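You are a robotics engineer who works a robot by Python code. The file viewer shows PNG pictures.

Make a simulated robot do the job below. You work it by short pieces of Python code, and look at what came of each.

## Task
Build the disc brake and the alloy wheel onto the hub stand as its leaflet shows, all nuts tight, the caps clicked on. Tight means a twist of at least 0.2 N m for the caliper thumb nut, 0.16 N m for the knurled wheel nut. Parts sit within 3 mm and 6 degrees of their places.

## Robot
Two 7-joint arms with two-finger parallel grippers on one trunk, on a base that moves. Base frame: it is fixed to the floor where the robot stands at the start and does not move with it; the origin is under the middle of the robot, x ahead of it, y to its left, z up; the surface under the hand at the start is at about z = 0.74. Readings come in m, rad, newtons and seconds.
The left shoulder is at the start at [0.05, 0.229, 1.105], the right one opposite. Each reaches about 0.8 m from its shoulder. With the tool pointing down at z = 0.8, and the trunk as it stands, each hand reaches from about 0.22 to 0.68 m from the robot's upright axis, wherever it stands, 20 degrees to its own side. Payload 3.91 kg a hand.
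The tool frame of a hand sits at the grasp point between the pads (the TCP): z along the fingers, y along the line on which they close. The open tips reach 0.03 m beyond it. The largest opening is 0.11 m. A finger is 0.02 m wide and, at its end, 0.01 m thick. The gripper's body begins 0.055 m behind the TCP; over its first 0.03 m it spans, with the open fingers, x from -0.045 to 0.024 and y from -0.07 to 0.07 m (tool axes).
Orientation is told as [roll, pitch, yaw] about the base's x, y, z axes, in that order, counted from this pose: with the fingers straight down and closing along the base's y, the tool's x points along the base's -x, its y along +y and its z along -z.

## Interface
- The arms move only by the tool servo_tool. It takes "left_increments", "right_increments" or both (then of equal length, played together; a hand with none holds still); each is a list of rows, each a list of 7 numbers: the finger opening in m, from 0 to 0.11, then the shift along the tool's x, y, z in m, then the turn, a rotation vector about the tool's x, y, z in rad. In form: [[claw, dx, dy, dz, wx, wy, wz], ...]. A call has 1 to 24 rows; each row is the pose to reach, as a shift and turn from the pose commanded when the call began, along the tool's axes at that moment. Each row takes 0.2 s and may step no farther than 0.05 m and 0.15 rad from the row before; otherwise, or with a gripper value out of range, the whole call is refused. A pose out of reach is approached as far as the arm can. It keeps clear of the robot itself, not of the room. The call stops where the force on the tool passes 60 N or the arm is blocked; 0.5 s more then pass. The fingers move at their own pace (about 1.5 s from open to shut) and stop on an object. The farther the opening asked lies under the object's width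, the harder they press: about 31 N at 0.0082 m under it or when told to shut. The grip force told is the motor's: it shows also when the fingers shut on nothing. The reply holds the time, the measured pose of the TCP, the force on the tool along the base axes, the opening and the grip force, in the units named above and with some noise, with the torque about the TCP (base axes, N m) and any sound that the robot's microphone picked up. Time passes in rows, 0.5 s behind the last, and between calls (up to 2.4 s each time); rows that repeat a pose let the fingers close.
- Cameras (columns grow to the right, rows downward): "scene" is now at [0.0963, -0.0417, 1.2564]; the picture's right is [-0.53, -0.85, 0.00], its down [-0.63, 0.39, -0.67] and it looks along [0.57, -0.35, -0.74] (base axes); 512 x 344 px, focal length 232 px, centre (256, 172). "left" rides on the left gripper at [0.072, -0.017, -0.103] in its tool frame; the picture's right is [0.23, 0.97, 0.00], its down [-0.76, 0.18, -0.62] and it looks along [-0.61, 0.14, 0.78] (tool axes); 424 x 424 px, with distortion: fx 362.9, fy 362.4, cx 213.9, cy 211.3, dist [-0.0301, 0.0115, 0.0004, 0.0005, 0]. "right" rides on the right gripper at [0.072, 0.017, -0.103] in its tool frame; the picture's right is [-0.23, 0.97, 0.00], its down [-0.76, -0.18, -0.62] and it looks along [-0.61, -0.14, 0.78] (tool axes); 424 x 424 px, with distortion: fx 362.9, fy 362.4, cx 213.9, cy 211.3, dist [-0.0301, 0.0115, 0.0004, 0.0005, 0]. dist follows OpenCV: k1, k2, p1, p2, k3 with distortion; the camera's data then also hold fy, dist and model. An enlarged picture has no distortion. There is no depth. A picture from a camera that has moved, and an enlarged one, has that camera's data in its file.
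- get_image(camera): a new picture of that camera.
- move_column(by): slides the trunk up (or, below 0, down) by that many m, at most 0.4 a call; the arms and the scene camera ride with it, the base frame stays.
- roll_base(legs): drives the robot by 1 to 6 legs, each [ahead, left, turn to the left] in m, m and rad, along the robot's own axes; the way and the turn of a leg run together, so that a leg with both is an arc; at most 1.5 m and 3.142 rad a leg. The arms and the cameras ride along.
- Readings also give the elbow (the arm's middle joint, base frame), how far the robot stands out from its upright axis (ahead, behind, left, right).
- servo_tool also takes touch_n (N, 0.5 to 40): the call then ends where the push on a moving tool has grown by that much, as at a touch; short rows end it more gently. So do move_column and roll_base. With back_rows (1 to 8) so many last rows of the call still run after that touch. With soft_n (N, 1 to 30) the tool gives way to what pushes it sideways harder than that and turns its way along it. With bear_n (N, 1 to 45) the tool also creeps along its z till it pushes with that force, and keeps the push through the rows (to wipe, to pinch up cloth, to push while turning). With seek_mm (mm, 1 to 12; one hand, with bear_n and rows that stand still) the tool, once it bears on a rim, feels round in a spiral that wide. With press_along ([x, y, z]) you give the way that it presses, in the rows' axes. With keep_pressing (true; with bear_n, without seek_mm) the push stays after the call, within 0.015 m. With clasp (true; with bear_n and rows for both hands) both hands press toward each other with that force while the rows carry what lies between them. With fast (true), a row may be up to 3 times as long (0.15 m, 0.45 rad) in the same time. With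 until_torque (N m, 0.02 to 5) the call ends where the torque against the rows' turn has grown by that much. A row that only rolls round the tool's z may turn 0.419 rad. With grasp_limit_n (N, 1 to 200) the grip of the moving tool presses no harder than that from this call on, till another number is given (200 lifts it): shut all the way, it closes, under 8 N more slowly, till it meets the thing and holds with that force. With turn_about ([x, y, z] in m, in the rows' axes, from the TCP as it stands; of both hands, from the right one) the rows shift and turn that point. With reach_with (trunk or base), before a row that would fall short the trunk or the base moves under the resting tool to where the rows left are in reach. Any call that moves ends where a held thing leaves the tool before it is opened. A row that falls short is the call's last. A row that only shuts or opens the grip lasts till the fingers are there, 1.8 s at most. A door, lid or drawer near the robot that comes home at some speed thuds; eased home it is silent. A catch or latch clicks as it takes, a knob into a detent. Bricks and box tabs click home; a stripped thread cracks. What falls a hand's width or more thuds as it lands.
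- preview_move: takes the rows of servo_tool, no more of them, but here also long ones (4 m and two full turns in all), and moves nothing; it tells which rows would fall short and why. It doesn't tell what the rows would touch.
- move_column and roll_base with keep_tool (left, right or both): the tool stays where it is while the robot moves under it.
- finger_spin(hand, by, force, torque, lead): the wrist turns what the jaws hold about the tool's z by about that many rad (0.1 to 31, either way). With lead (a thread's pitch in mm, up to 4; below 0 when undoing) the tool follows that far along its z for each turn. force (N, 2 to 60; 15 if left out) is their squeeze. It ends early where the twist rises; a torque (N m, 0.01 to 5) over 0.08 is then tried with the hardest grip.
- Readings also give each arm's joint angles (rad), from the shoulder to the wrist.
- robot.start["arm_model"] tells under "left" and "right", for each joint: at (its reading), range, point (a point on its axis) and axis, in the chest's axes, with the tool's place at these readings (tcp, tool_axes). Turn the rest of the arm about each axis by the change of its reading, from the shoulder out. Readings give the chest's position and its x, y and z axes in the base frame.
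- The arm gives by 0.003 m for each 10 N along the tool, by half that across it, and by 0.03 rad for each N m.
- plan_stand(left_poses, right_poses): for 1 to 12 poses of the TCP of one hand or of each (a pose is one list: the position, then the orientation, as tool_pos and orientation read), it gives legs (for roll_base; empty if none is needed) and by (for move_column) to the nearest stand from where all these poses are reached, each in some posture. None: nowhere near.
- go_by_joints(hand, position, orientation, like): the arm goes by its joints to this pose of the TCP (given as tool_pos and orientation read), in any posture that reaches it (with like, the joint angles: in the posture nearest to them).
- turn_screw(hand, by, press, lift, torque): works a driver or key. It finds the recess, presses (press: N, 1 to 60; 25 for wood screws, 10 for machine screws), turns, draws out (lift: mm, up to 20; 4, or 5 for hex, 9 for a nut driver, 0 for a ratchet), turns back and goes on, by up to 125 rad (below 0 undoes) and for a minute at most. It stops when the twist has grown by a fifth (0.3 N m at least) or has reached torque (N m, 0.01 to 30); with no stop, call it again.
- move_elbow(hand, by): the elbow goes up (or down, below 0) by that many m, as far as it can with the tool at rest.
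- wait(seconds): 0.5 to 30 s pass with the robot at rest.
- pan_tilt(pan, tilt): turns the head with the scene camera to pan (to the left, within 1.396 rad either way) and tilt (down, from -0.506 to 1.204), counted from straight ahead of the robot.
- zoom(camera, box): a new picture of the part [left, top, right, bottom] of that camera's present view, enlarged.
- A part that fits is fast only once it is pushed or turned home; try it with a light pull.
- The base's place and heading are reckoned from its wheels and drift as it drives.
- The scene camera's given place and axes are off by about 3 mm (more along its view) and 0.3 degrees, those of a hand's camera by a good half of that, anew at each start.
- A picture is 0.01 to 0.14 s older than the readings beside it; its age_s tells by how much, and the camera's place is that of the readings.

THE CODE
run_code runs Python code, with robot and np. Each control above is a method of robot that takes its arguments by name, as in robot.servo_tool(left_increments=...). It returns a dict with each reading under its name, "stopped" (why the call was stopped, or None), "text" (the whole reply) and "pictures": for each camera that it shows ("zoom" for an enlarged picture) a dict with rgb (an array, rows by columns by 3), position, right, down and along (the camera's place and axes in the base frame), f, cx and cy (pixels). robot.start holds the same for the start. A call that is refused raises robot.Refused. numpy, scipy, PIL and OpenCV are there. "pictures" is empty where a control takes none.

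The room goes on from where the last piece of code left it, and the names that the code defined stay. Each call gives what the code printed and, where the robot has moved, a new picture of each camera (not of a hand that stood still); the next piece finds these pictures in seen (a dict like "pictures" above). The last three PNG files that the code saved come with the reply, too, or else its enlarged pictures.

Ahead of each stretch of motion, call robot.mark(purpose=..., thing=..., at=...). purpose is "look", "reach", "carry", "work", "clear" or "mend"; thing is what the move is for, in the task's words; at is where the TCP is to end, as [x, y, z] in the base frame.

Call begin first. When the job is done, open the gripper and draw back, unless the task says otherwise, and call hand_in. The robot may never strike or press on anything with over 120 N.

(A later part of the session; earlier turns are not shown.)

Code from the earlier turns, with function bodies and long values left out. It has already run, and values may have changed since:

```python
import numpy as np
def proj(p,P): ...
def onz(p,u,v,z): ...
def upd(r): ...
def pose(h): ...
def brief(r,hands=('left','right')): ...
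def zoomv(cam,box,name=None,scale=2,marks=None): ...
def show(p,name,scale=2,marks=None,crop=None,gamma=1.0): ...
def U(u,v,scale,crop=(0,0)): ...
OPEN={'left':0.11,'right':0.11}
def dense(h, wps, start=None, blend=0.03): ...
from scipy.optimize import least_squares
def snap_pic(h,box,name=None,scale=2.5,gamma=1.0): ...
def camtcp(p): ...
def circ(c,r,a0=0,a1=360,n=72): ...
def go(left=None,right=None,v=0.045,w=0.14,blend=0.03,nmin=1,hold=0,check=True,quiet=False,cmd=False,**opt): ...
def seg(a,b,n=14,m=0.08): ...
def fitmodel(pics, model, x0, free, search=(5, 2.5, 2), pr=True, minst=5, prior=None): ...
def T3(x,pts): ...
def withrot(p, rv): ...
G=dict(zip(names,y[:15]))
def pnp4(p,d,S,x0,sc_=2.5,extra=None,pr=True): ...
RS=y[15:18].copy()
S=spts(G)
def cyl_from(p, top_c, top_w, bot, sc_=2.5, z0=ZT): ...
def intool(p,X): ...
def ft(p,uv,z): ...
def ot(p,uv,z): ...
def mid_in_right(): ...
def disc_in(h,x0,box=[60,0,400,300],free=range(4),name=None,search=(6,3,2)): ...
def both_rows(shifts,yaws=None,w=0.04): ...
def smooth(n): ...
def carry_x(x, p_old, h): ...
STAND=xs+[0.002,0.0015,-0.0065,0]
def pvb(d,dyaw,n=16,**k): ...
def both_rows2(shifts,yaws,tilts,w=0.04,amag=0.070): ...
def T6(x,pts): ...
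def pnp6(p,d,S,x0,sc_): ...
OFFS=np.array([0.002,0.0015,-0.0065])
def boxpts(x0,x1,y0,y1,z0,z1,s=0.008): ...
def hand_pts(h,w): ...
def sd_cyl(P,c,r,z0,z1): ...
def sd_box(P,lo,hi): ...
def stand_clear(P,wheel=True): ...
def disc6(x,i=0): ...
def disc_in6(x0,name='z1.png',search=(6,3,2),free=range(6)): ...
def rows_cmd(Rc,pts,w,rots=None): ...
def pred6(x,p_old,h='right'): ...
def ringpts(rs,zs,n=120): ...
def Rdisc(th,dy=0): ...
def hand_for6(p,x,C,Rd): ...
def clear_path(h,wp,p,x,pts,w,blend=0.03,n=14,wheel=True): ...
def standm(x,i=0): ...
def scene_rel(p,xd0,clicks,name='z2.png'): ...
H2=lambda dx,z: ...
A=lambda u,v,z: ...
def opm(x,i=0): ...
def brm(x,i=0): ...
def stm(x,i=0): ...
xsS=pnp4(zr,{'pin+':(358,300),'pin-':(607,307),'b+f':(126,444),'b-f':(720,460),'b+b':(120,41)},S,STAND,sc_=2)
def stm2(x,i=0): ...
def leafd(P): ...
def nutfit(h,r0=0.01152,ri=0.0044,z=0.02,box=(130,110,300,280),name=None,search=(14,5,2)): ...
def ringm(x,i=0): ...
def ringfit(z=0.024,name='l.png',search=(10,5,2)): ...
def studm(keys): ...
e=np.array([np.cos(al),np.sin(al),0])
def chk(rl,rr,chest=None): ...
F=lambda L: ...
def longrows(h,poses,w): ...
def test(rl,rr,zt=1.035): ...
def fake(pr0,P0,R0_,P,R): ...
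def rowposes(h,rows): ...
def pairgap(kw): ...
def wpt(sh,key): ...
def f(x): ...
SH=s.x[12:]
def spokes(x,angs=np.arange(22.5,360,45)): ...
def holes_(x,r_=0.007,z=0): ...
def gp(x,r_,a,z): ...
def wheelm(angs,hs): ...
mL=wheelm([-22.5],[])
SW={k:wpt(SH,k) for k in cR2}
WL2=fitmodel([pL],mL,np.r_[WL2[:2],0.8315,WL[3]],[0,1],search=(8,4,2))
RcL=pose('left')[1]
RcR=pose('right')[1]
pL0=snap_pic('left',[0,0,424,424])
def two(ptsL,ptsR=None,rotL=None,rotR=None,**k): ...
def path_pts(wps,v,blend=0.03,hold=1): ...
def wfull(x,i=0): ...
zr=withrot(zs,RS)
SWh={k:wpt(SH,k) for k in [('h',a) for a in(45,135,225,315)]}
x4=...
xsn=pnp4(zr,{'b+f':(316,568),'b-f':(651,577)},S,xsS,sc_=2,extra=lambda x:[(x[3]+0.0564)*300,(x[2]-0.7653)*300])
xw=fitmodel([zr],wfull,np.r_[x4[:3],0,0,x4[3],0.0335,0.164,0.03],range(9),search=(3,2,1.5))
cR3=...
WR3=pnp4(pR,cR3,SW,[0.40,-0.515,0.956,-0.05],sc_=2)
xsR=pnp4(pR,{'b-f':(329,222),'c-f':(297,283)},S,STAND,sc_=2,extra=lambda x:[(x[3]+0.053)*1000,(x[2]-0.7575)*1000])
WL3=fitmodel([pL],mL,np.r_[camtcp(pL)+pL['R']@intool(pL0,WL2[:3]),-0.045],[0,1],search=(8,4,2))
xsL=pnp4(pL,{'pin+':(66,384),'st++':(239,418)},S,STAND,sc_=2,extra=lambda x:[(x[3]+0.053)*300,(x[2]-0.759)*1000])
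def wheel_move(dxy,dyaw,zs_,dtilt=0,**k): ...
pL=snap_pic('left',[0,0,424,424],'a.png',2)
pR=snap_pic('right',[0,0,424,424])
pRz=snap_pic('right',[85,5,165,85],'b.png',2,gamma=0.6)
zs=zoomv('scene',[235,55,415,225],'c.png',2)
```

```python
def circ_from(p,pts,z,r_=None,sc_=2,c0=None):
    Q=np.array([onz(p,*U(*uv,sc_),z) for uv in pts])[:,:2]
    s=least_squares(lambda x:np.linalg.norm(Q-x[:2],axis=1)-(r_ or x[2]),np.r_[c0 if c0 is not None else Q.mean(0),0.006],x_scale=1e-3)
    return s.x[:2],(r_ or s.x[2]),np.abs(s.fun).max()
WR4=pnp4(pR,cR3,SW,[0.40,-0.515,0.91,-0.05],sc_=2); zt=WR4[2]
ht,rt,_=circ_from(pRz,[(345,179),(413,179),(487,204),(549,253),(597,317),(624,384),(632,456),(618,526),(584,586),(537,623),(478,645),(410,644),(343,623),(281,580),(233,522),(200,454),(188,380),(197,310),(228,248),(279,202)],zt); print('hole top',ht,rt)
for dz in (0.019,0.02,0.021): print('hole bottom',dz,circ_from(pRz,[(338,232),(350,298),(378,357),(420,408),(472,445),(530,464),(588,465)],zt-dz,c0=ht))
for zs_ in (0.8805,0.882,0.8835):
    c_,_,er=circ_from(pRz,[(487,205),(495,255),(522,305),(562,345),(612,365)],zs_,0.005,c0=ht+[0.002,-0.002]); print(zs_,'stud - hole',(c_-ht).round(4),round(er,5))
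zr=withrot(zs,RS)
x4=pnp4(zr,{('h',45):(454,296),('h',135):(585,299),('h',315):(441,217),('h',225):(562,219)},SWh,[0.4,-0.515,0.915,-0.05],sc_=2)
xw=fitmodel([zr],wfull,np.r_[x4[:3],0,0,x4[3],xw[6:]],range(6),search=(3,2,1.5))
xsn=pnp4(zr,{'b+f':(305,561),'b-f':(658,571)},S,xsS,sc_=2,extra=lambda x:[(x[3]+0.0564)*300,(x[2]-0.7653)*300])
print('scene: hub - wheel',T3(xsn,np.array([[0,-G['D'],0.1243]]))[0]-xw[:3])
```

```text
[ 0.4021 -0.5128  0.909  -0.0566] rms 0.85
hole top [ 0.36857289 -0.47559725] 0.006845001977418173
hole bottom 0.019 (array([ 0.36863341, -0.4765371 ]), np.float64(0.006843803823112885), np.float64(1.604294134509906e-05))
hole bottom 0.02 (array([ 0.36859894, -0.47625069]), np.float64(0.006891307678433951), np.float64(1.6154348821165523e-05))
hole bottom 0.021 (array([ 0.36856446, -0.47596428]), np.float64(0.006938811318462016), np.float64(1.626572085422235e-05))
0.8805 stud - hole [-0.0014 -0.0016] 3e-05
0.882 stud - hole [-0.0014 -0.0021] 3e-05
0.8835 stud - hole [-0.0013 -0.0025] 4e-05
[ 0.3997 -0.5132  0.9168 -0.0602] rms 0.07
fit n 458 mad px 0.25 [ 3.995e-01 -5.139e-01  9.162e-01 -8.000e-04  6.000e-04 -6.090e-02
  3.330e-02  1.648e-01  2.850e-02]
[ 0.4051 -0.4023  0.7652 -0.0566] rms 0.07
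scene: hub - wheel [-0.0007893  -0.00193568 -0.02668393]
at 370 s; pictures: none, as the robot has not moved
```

```python
r=wheel_move((-0.0011,-0.0018),0.003,[0.001,0.002,0.003],touch_n=6)
pR=snap_pic('right',[0,0,424,424]); pRz=snap_pic('right',[85,5,165,85],'b.png',2,gamma=0.6)
zs=zoomv('scene',[235,55,415,225],'c.png',2); zr=withrot(zs,RS)
xw=fitmodel([zr],wfull,xw+np.r_[-0.001,-0.002,-0.003,0,0,0,0,0,0],range(6),search=(3,2,1.5))
print('scene: hub - wheel',T3(xsn,np.array([[0,-G['D'],0.1243]]))[0]-xw[:3])
```

```text
t 371.5 stopped: None
  left p [ 0.5037 -0.5639  0.9331] o [-2.000e-03  2.000e-03  2.698e+00] F [0.0, -1.2, -15.4] T [0.13, 0.05, 0.26] w 0.0221 gf 30.9 q [ 1.62 -0.02 -1.62  0.78 -1.51  1.57  2.04]
  right p [ 0.313  -0.4745  0.929 ] o [-3.000e-03  1.000e-03  2.699e+00] F [0.6, 1.2, -19.6] T [-0.14, 0.05, -0.02] w 0.022 gf 30.8 q [ 1.52  0.67 -1.47  1.52 -1.61  1.64 -0.4 ]
  > left joints allow a turn about the tool's z of: [4.887, -0.873]
  > right joints allow a turn about the tool's z of: [3.316, -2.618]
moved L [-0.3162  0.0115  0.0763] R [-0.3164  0.0111  0.0751]
fit n 455 mad px 0.25 [ 3.982e-01 -5.163e-01  9.134e-01 -3.000e-04  1.900e-03 -5.190e-02
  3.330e-02  1.648e-01  2.850e-02]
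scene: hub - wheel [ 0.00054279  0.00044682 -0.02391473]
at 371 s; pictures: scene, right, b.png, c.png
```

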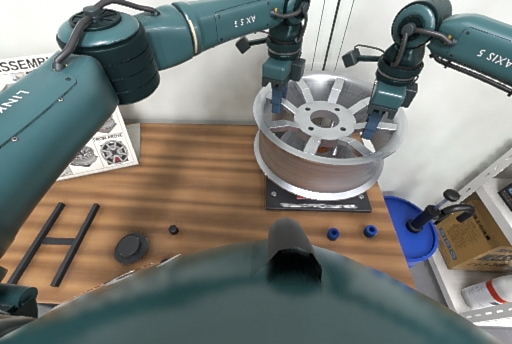

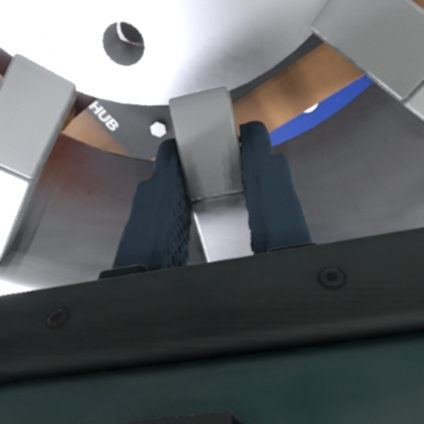

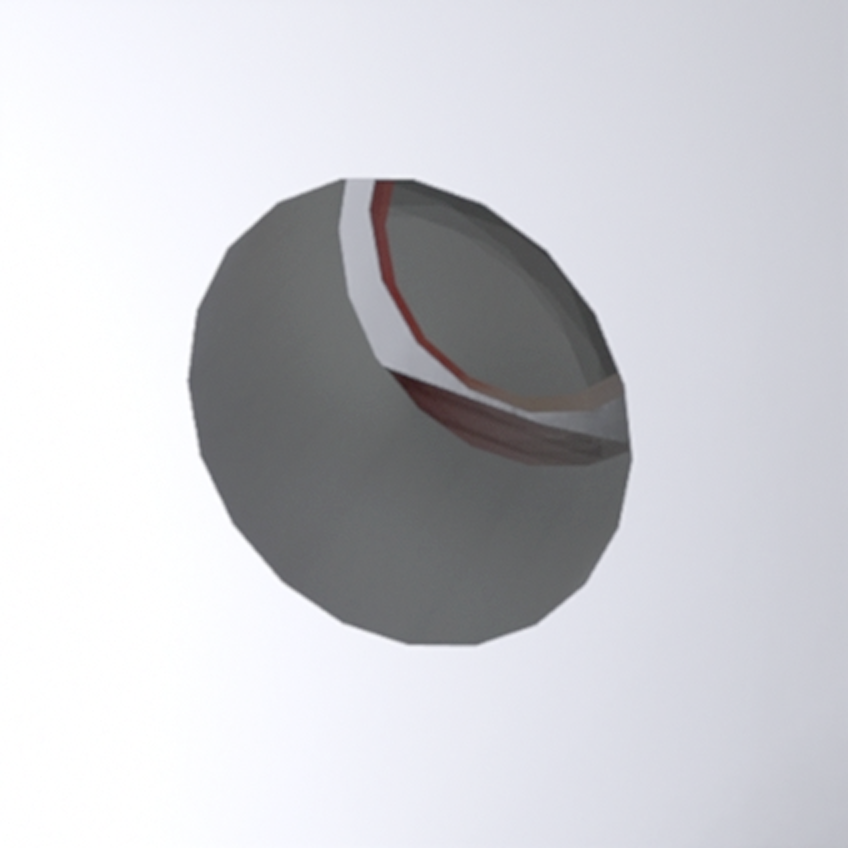

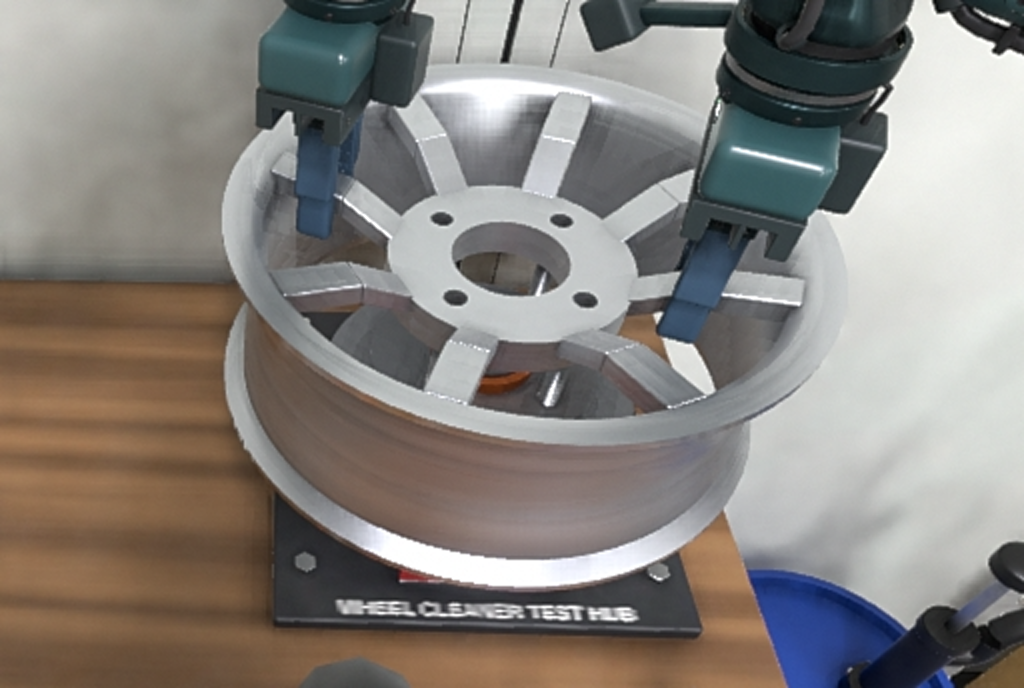

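```python
zz=[0.0015,0.003,0.005,0.007,0.010,0.014,0.019,0.024,0.029,0.034,0.039,0.043,0.046,0.048,0.050,0.052,0.054,0.056,0.058,0.060,0.062]
r=wheel_move((0.0003,0.0003),0.0,zz,touch_n=9)
pR=snap_pic('right',[0,0,424,424],'b.png',2)
zs=zoomv('scene',[235,65,415,225],'c.png',2); zr=withrot(zs,RS)
dz=pose('right')[0][2]-0.929
xw=fitmodel([zr],wfull,xw+np.r_[0,0,dz,0,0,0,0,0,0],range(6),search=(4,2,1.5))
print('scene: hat top - wheel',T3(xsn,np.array([[0,-G['D'],0.0705]]))[0]-xw[:3])
```

```text
t 375.5 stopped: stopped in row 18 (left hand): the force on the tool changed by as much as was asked; the commanded pose now lies on the row's line, as far along as the tool got
  left p [ 0.5032 -0.5636  0.8847] o [1.000e-03 9.000e-03 2.693e+00] F [-1.2, -0.2, -12.6] T [0.0, 0.06, 0.24] w 0.0221 gf 31.0 q [ 1.54 -0.02 -1.66  0.77 -1.54  1.49  2.04]
  right p [ 0.3148 -0.4729  0.8814] o [-1.000e-03  4.000e-03  2.696e+00] F [0.6, 0.7, -15.1] T [-0.16, -0.09, -0.17] w 0.022 gf 31.1 q [ 1.44  0.67 -1.5   1.52 -1.67  1.56 -0.4 ]
  > left joints allow a turn about the tool's z of: [4.887, -0.873]
  > right joints allow a turn about the tool's z of: [3.316, -2.618]
  > stopped in row 18 (left hand): the force on the tool changed by as much as was asked; the commanded pose now lies on the row's line, as far along as the tool got
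moved L [-0.3167  0.0118  0.0279] R [-0.3146  0.0127  0.0275]
fit n 432 mad px 0.25 [ 0.3989 -0.5153  0.8658 -0.0019  0.002  -0.0543  0.0333  0.1648  0.0285]
scene: hat top - wheel [-0.00022275 -0.00048429 -0.0300611 ]
at 376 s; pictures: scene, right, left, b.png, c.png
```

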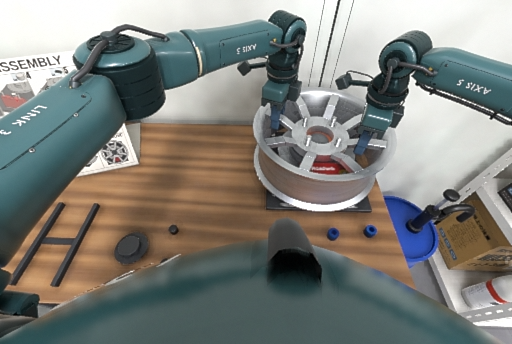

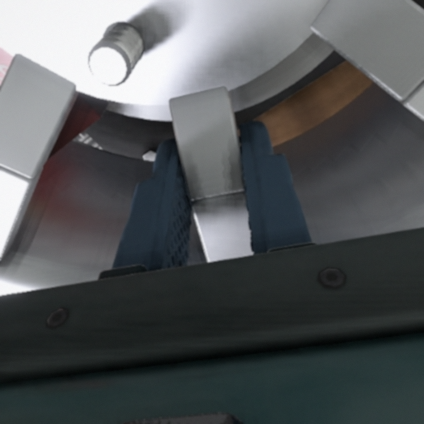

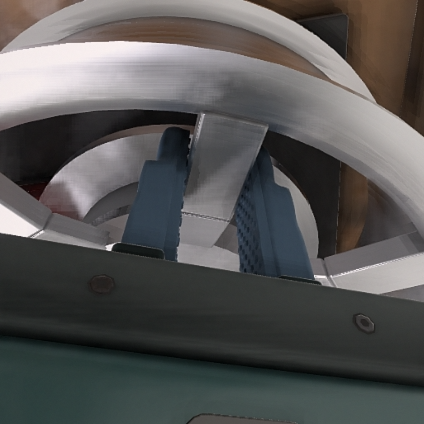

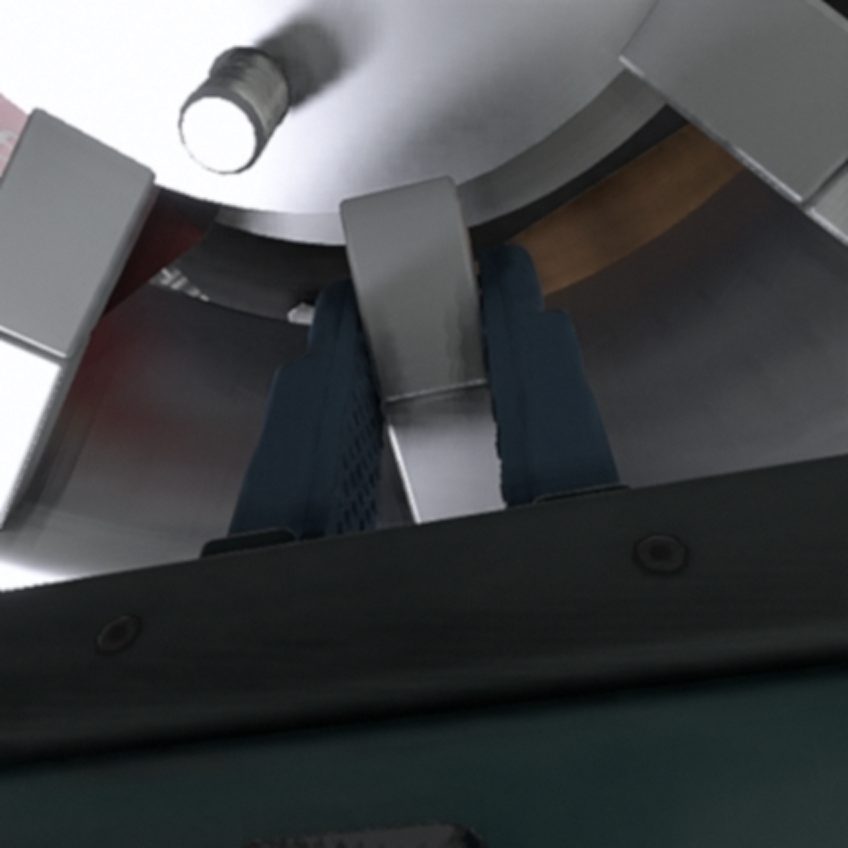

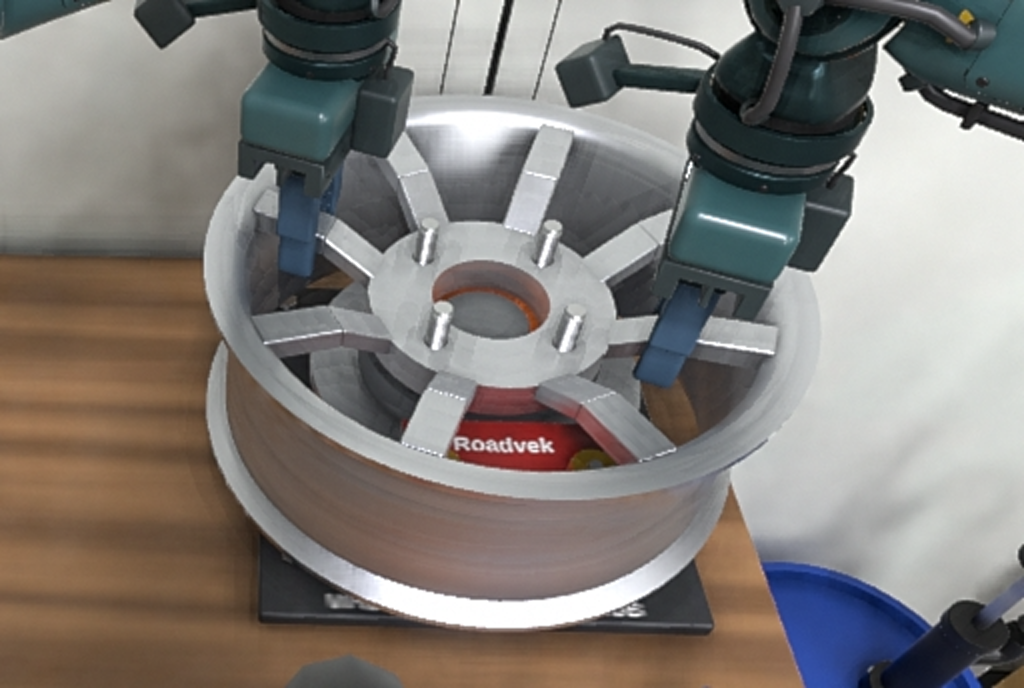

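```python
pRz=snap_pic('right',[75,10,165,100],'b.png',2,gamma=0.7)
z1=zoomv('scene',[295,112,355,162],'c.png',2)
z2=zoomv('scene',[305,122,340,152],'a.png',2)
```

```text
at 376 s; pictures: b.png, c.png, a.png
```

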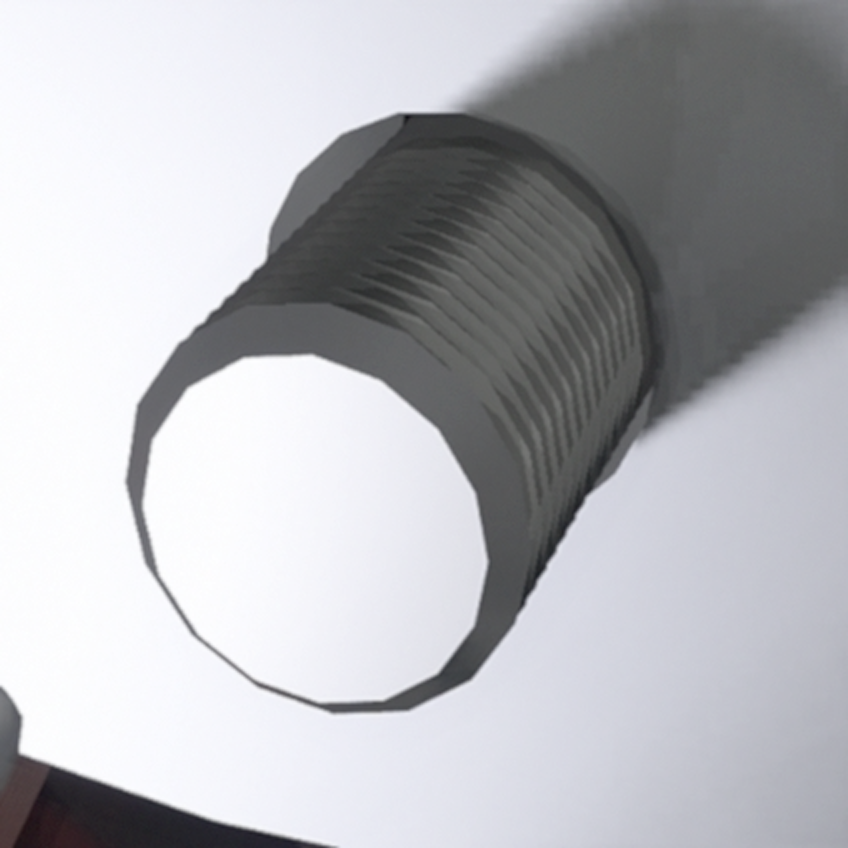

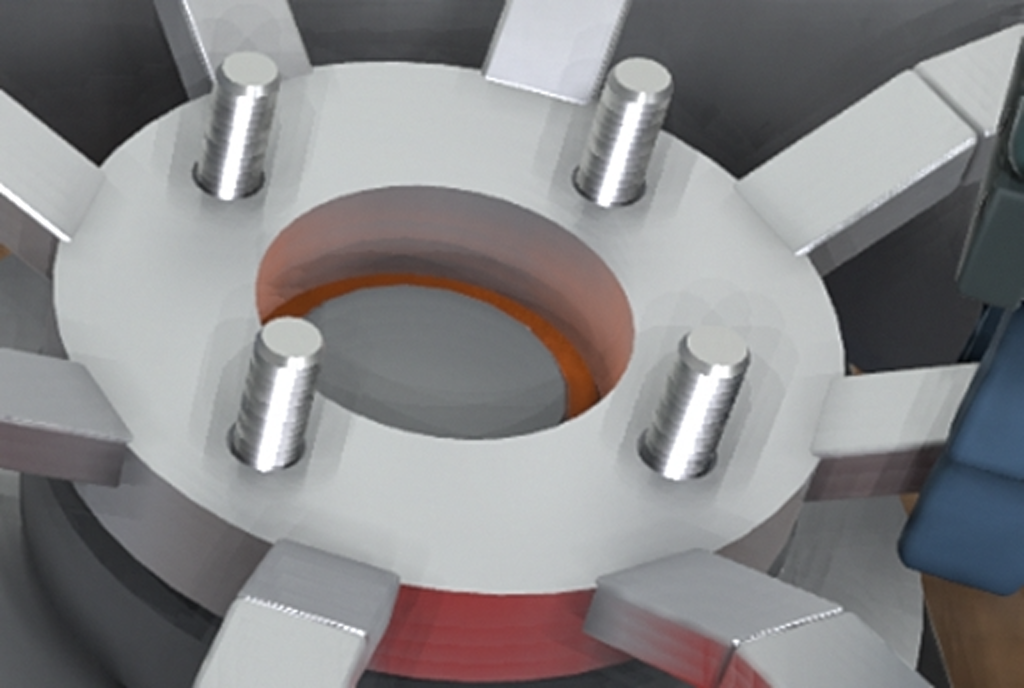

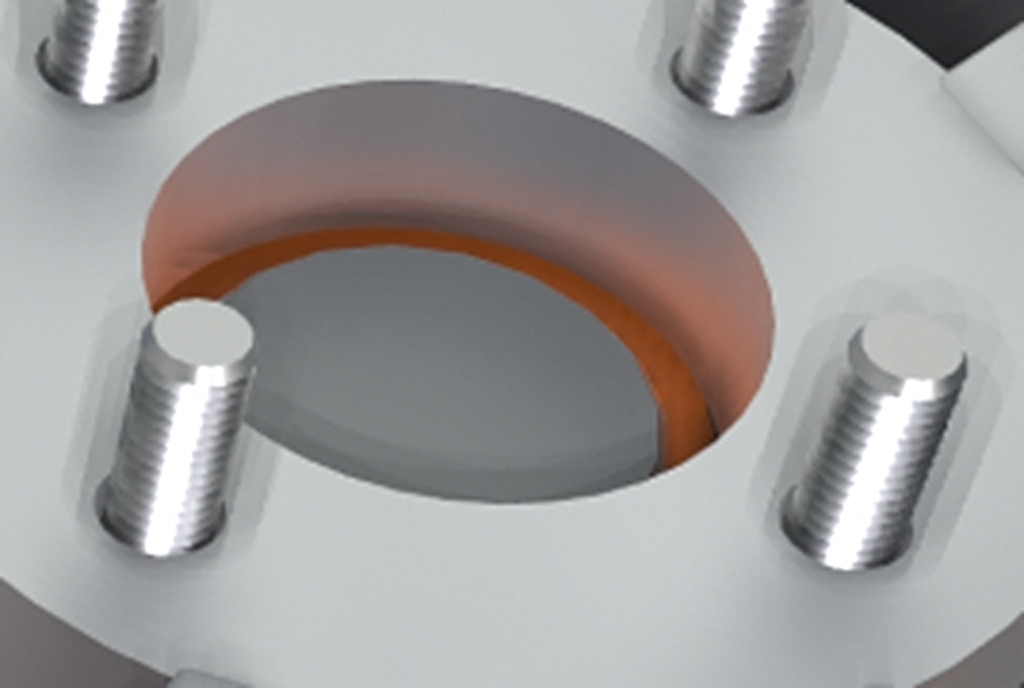

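```python
pts=[[-0.0003,-0.0005,0.0005],[-0.0005,-0.001,0.0005],[-0.0005,-0.001,-0.001]]+[[-0.0005,-0.001,-z] for z in (0.0025,0.004,0.006,0.008,0.010,0.012)]
r=two(pts,touch_n=9)
z2=zoomv('scene',[295,112,355,162],'a.png',2)
zs=zoomv('scene',[235,65,415,225],'c.png',2); zr=withrot(zs,RS)
dz=pose('right')[0][2]-0.8814
xw=fitmodel([zr],wfull,xw+np.r_[0,0,dz,0,0,0,0,0,0],range(6),search=(4,2,1.5))
print('scene: hat top - wheel',T3(xsn,np.array([[0,-G['D'],0.0705]]))[0]-xw[:3])
```

```text
t 378.1 stopped: stopped in row 9 (right hand): the force on the tool changed by as much as was asked; the commanded pose now lies on the row's line, as far along as the tool got
  left p [ 0.5017 -0.5647  0.8763] o [1.000e-03 1.100e-02 2.693e+00] F [-1.6, 0.3, -13.3] T [-0.02, -0.06, 0.26] w 0.0221 gf 30.9 q [ 1.53 -0.03 -1.66  0.75 -1.55  1.48  2.03]
  right p [ 0.3123 -0.4746  0.8733] o [1.000e-03 4.000e-03 2.696e+00] F [1.5, 0.0, -17.0] T [-0.22, -0.04, -0.15] w 0.022 gf 31.1 q [ 1.43  0.67 -1.5   1.51 -1.68  1.54 -0.4 ]
  > left joints allow a turn about the tool's z of: [4.887, -0.873]
  > right joints allow a turn about the tool's z of: [3.316, -2.443]
  > stopped in row 9 (right hand): the force on the tool changed by as much as was asked; the commanded pose now lies on the row's line, as far along as the tool got
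moved L [-0.3182  0.0107  0.0195] R [-0.3171  0.011   0.0194]
fit n 414 mad px 0.25 [ 0.3979 -0.5166  0.8579 -0.0043 -0.0009 -0.055   0.0333  0.1648  0.0285]
scene: hat top - wheel [ 0.00080002  0.00083376 -0.02215472]
at 378 s; pictures: scene, right, left, a.png, c.png
```

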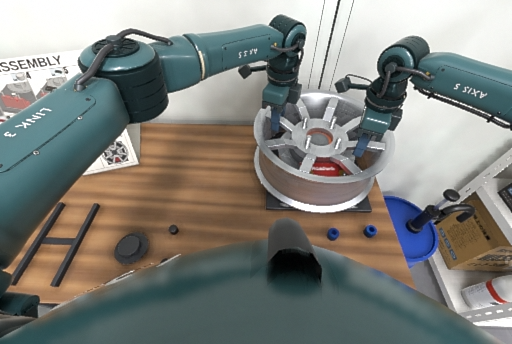

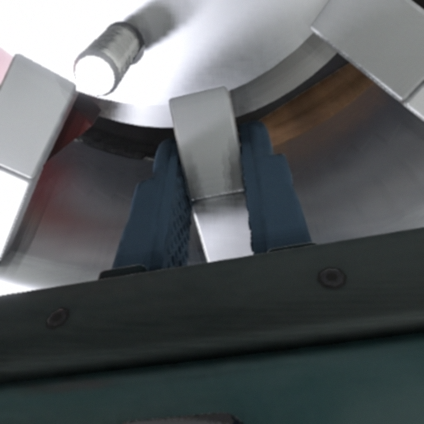

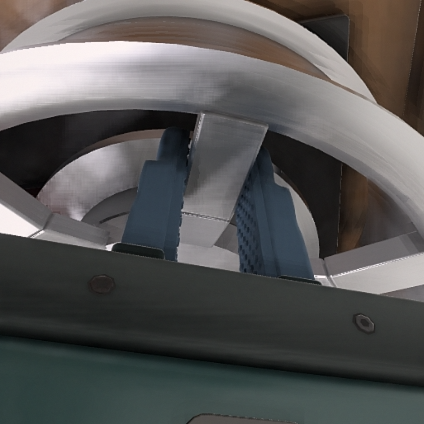

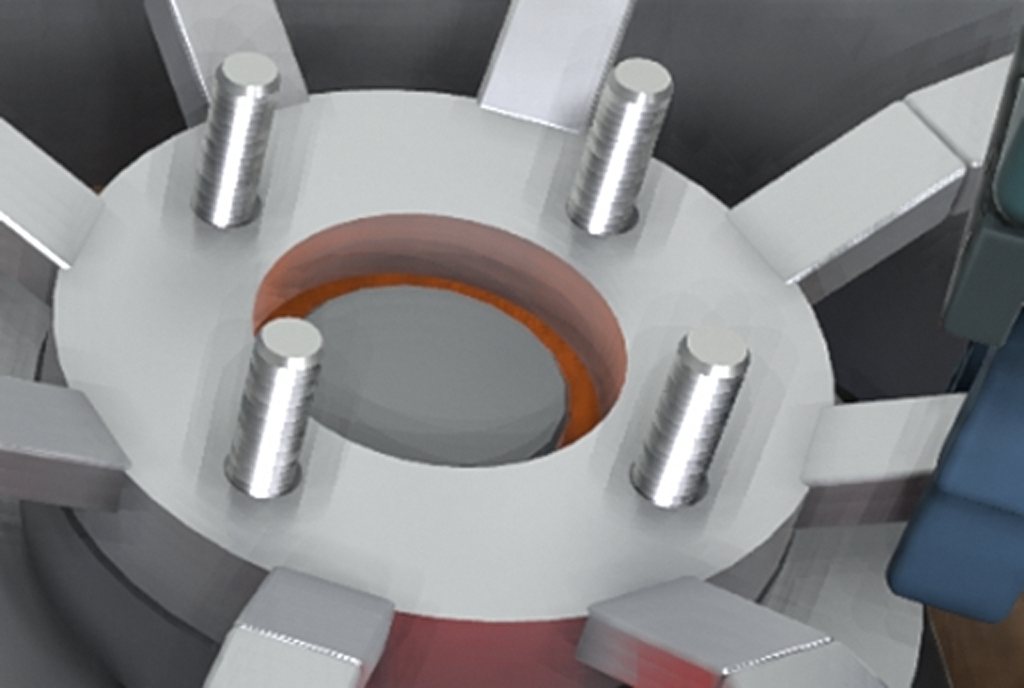

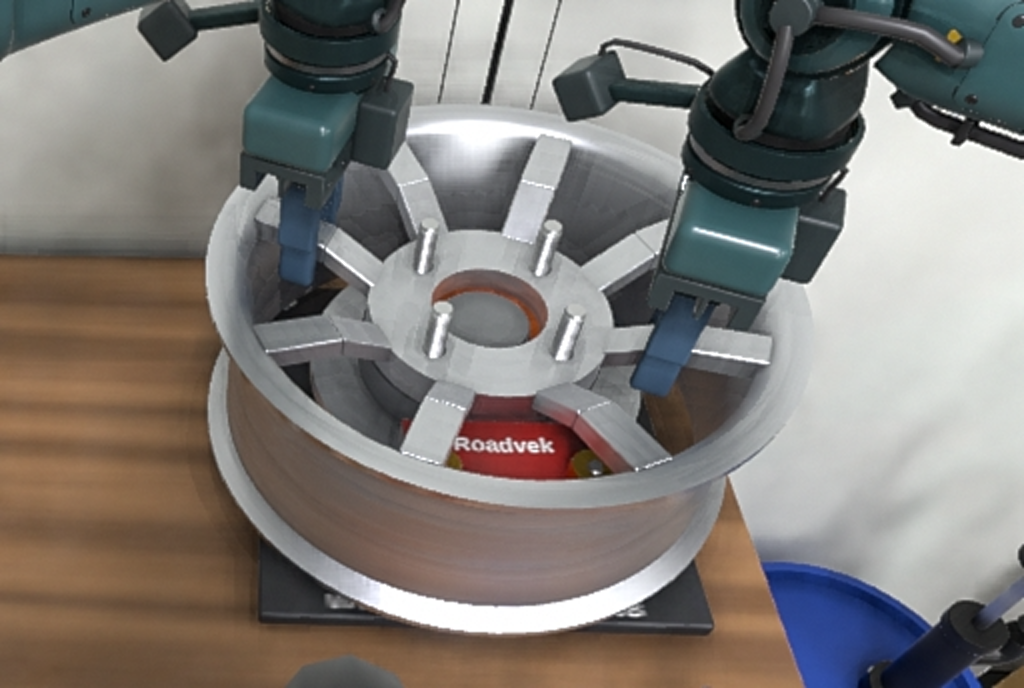

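```python
robot.mark(purpose="clear",thing="alloy wheel",at=[0.51,-0.555,0.94])
zz=[-0.0015,-0.003,-0.003,-0.003,-0.003,0.004,0.022,0.045,0.06,0.065]; ws=[0,0,0.04,0.04,0.04]+[0.04]*5
kw={h+'_increments':[[w]+rw[1:] for w,rw in zip(ws,rows_cmd(Rc,[[0.0003,0.0004,z] for z in zz],0))] for h,Rc in(('left',RcL),('right',RcR))}
r=upd(robot.servo_tool(**kw)); OPEN['left']=OPEN['right']=0.04; brief(r)
zs=zoomv('scene',[235,65,415,225],'c.png',2); zr=withrot(zs,RS)
xw=fitmodel([zr],wfull,xw,range(6),search=(4,2,1.5))
xsn=pnp4(zr,{k:tuple((proj(zr,T3(xsn,np.array([S[k]])))[0]+0.5)*2-0.5) for k in('st++','st+-','st-+','st--')},S,xsn,sc_=2)
z2=zoomv('scene',[105,215,195,275],'a.png',2)
z3=zoomv('scene',[310,200,400,260],'b.png',2)
```

```text
t 381.3 stopped: None
  left p [ 0.5028 -0.5644  0.9408] o [5.000e-03 2.000e-03 2.695e+00] F [-0.4, 0.0, -0.2] T [0.02, 0.0, 0.0] w 0.0401 gf 0.1 q [ 1.63 -0.03 -1.62  0.76 -1.5   1.58  2.02]
  right p [ 0.3142 -0.4747  0.9358] o [-1.000e-03  4.000e-03  2.696e+00] F [-0.3, -0.1, -1.3] T [-0.02, -0.01, 0.01] w 0.0401 gf 0.0 q [ 1.52  0.66 -1.45  1.51 -1.61  1.66 -0.4 ]
  > left joints allow a turn about the tool's z of: [4.887, -0.873]
  > right joints allow a turn about the tool's z of: [3.316, -2.443]
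fit n 443 mad px 0.25 [ 3.982e-01 -5.162e-01  8.581e-01 -3.700e-03 -7.000e-04 -5.700e-02
  3.330e-02  1.648e-01  2.850e-02]
[ 0.4051 -0.4023  0.7652 -0.0566] rms 0.00
at 381 s; pictures: scene, right, left, c.png, a.png, b.png
```

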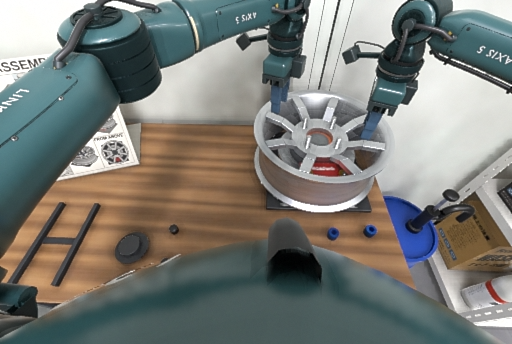

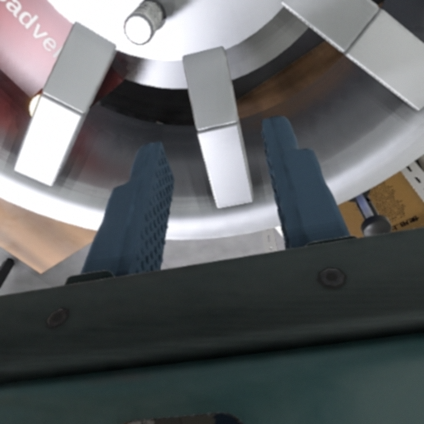

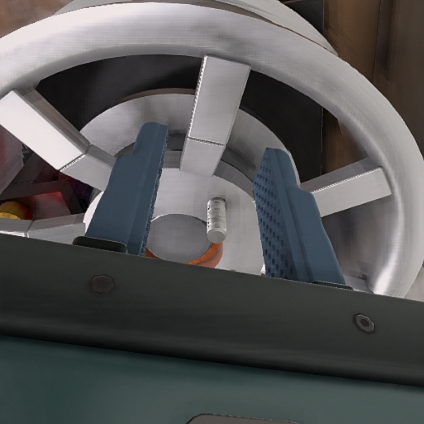

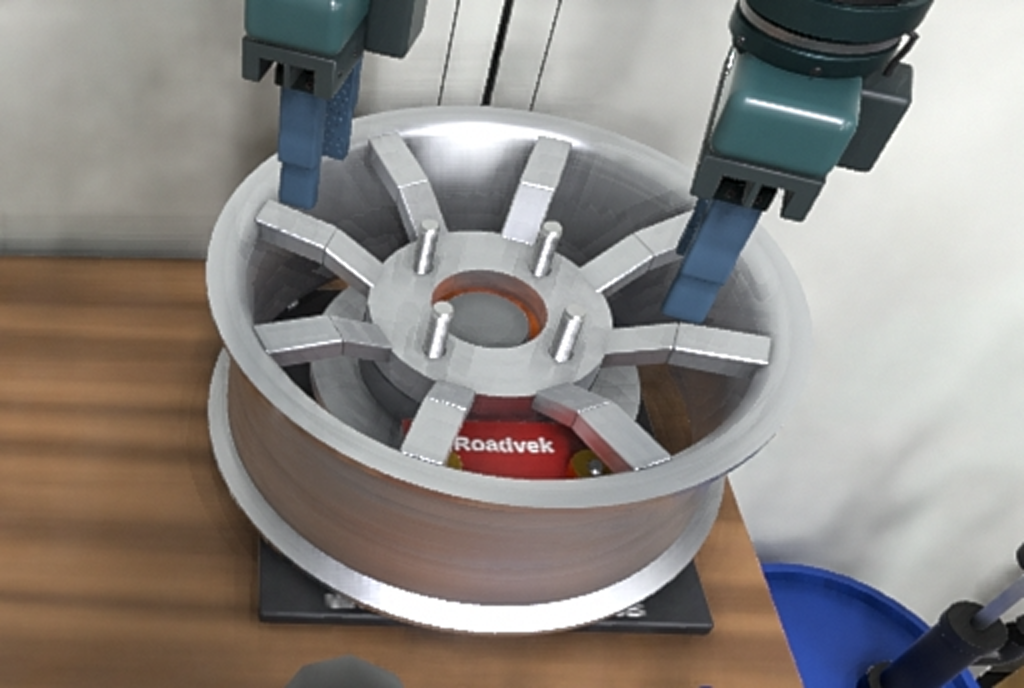

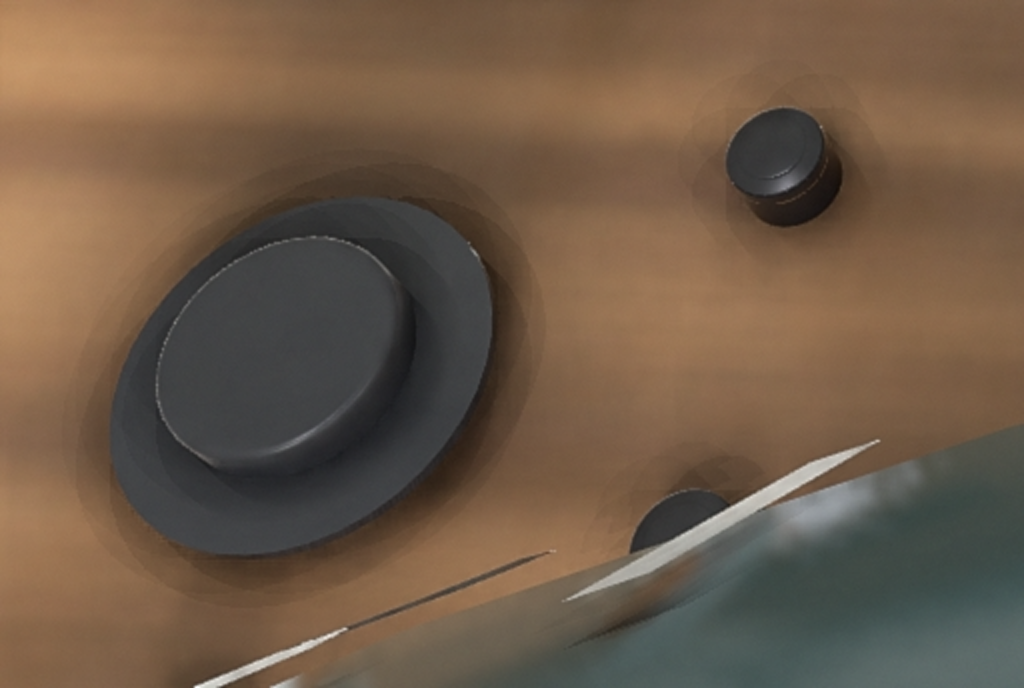

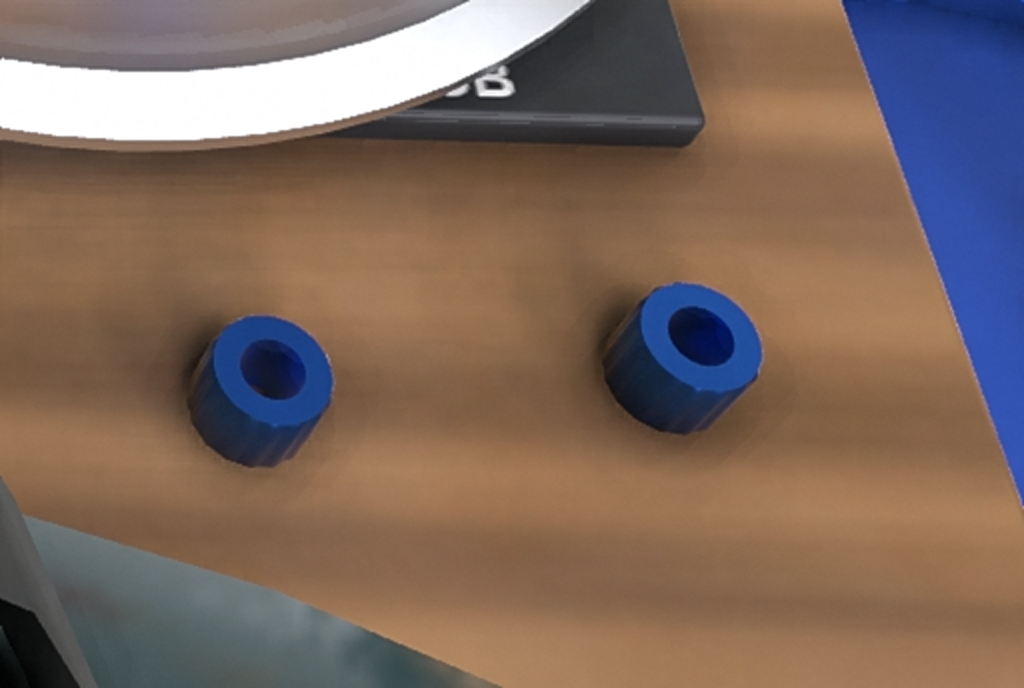

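```python
z2r=withrot(z2,RS); z3r=withrot(z3,RS); ZS=0.739+0.0065
n1=cyl_from(z3r,(273,369),((213,365),(333,378)),(255,466),sc_=2,z0=ZS)
n2=cyl_from(z3r,(701,336),((640,322),(763,355)),(665,432),sc_=2,z0=ZS)
for n in(n1,n2): print((n[0]+OFFS).round(4),'gap to rim',np.linalg.norm(n[0][:2]-xw[:2])-0.1648)
def capm(x,i=0):
    c=np.array([x[0],x[1],x[2]]); return [(circ(c,x[3],n=72),True,0),(circ(c+[0,0,x[5]],x[4],n=60),True,0)]
c=onz(z2r,*U(302,376,2),ZS+0.01)
xc=fitmodel([z2r],capm,np.r_[c,0.036,0.0225,0.008],[0,1,3,4,5],search=(8,4,2))
print((xc[:3]+OFFS).round(4))
show(z2r,'a.png',2,marks=[m[0] for m in capm(xc)]+[circ(xc[:3]+[0,0,0.0005],xc[4])],gamma=0.6)
k1=cyl_from(z2r,(776,150),((727,165),(826,138)),(808,221),sc_=2,z0=ZS)
zl=zoomv('scene',[30,110,145,190],'b.png',2)
```

```text
h 0.0202 d 0.0232 [ 0.3872 -0.3022  0.7657]
h 0.0205 d 0.0233 [ 0.3009 -0.307   0.766 ]
[ 0.3892 -0.3007  0.7592] gap to rim 0.04955414813270467
[ 0.3029 -0.3055  0.7595] gap to rim 0.06591616364008257
fit n 127 mad px 0.23 [ 0.8372 -0.2821  0.7555  0.0352  0.0218  0.0121]
[ 0.8392 -0.2806  0.749 ]
h 0.0146 d 0.0197 [ 0.7528 -0.3234  0.7601]
at 381 s; pictures: a.png, b.png
```

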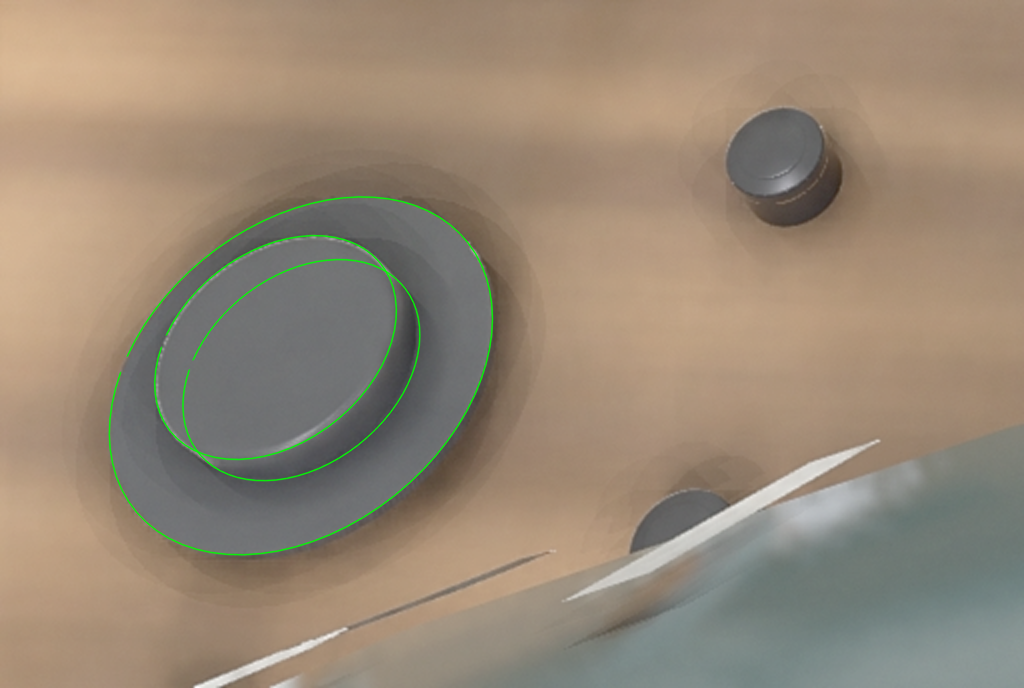

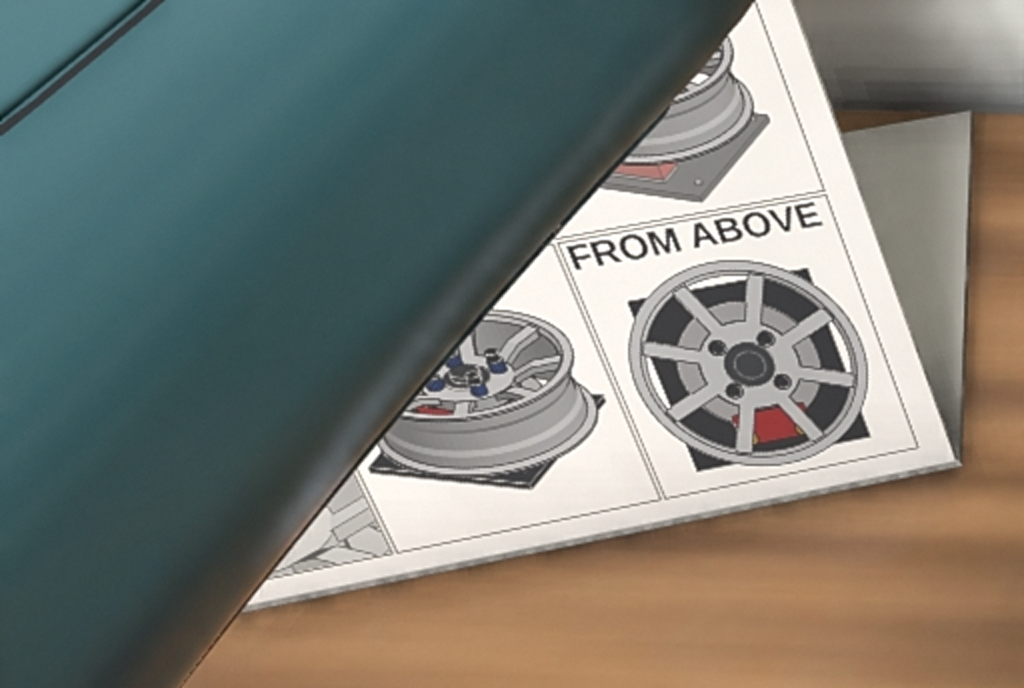

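```python
WH=np.array([0.4010,-0.5158,0.8515])
def wheeld(P): return sd_cyl(P,WH,0.166,0.755,0.881).min()
def clr(h,wp,w,n=12,blend=0.03):
    D_=dense(h,wp,blend=blend); hp=hand_pts(h,w)
    return [float(round(wheeld(D_[0][i]+hp@D_[1][i].T),3)) for i in np.linspace(0,len(D_[0])-1,n).astype(int)]
wl=[([0.68,-0.42,0.945],2.2,0.06),([0.82,-0.30,0.90],1.7,0.06),([0.842,-0.284,0.845],1.6,0.06)]
wr=[([0.305,-0.39,0.94],3.7,0.038),([0.30,-0.305,0.925],4.6,0.038),([0.302,-0.303,0.84],4.9,0.038)]
print(clr('left',wl,0.06),clr('right',wr,0.038))
robot.mark(purpose="reach",thing="centre cap",at=[0.842,-0.284,0.783])
r=go(left=wl,right=wr,hold=1)
pL=snap_pic('left',[0,0,424,424],'a.png',2.5,gamma=0.7); pR=snap_pic('right',[0,0,424,424],'b.png',2)
```

```text
[0.03, 0.03, 0.031, 0.032, 0.051, 0.084, 0.12, 0.159, 0.197, 0.234, 0.258, 0.272] [0.025, 0.026, 0.027, 0.027, 0.028, 0.028, 0.025, 0.021, 0.028, 0.042, 0.046, 0.033]
t 385.4 stopped: None
  left p [ 0.8444 -0.2854  0.8444] o [-6.000e-03  1.000e-03  1.597e+00] F [0.0, -0.2, -1.2] T [0.0, -0.05, 0.02] w 0.0599 gf 0.0 q [ 1.43  1.52 -1.76  2.45 -1.84  1.37  1.11]
  right p [ 0.2994 -0.3044  0.8426] o [-0.002  0.    -1.382] F [0.0, -0.3, -0.3] T [-0.01, 0.02, -0.02] w 0.0379 gf 0.0 q [ 1.32  1.07 -1.56  2.2  -1.8   1.47 -2.31]
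  > left joints allow a turn about the tool's z of: [4.014, -1.745]
  > right joints allow a turn about the tool's z of: [5.411, -0.698]
at 385 s; pictures: scene, right, left, a.png, b.png
```

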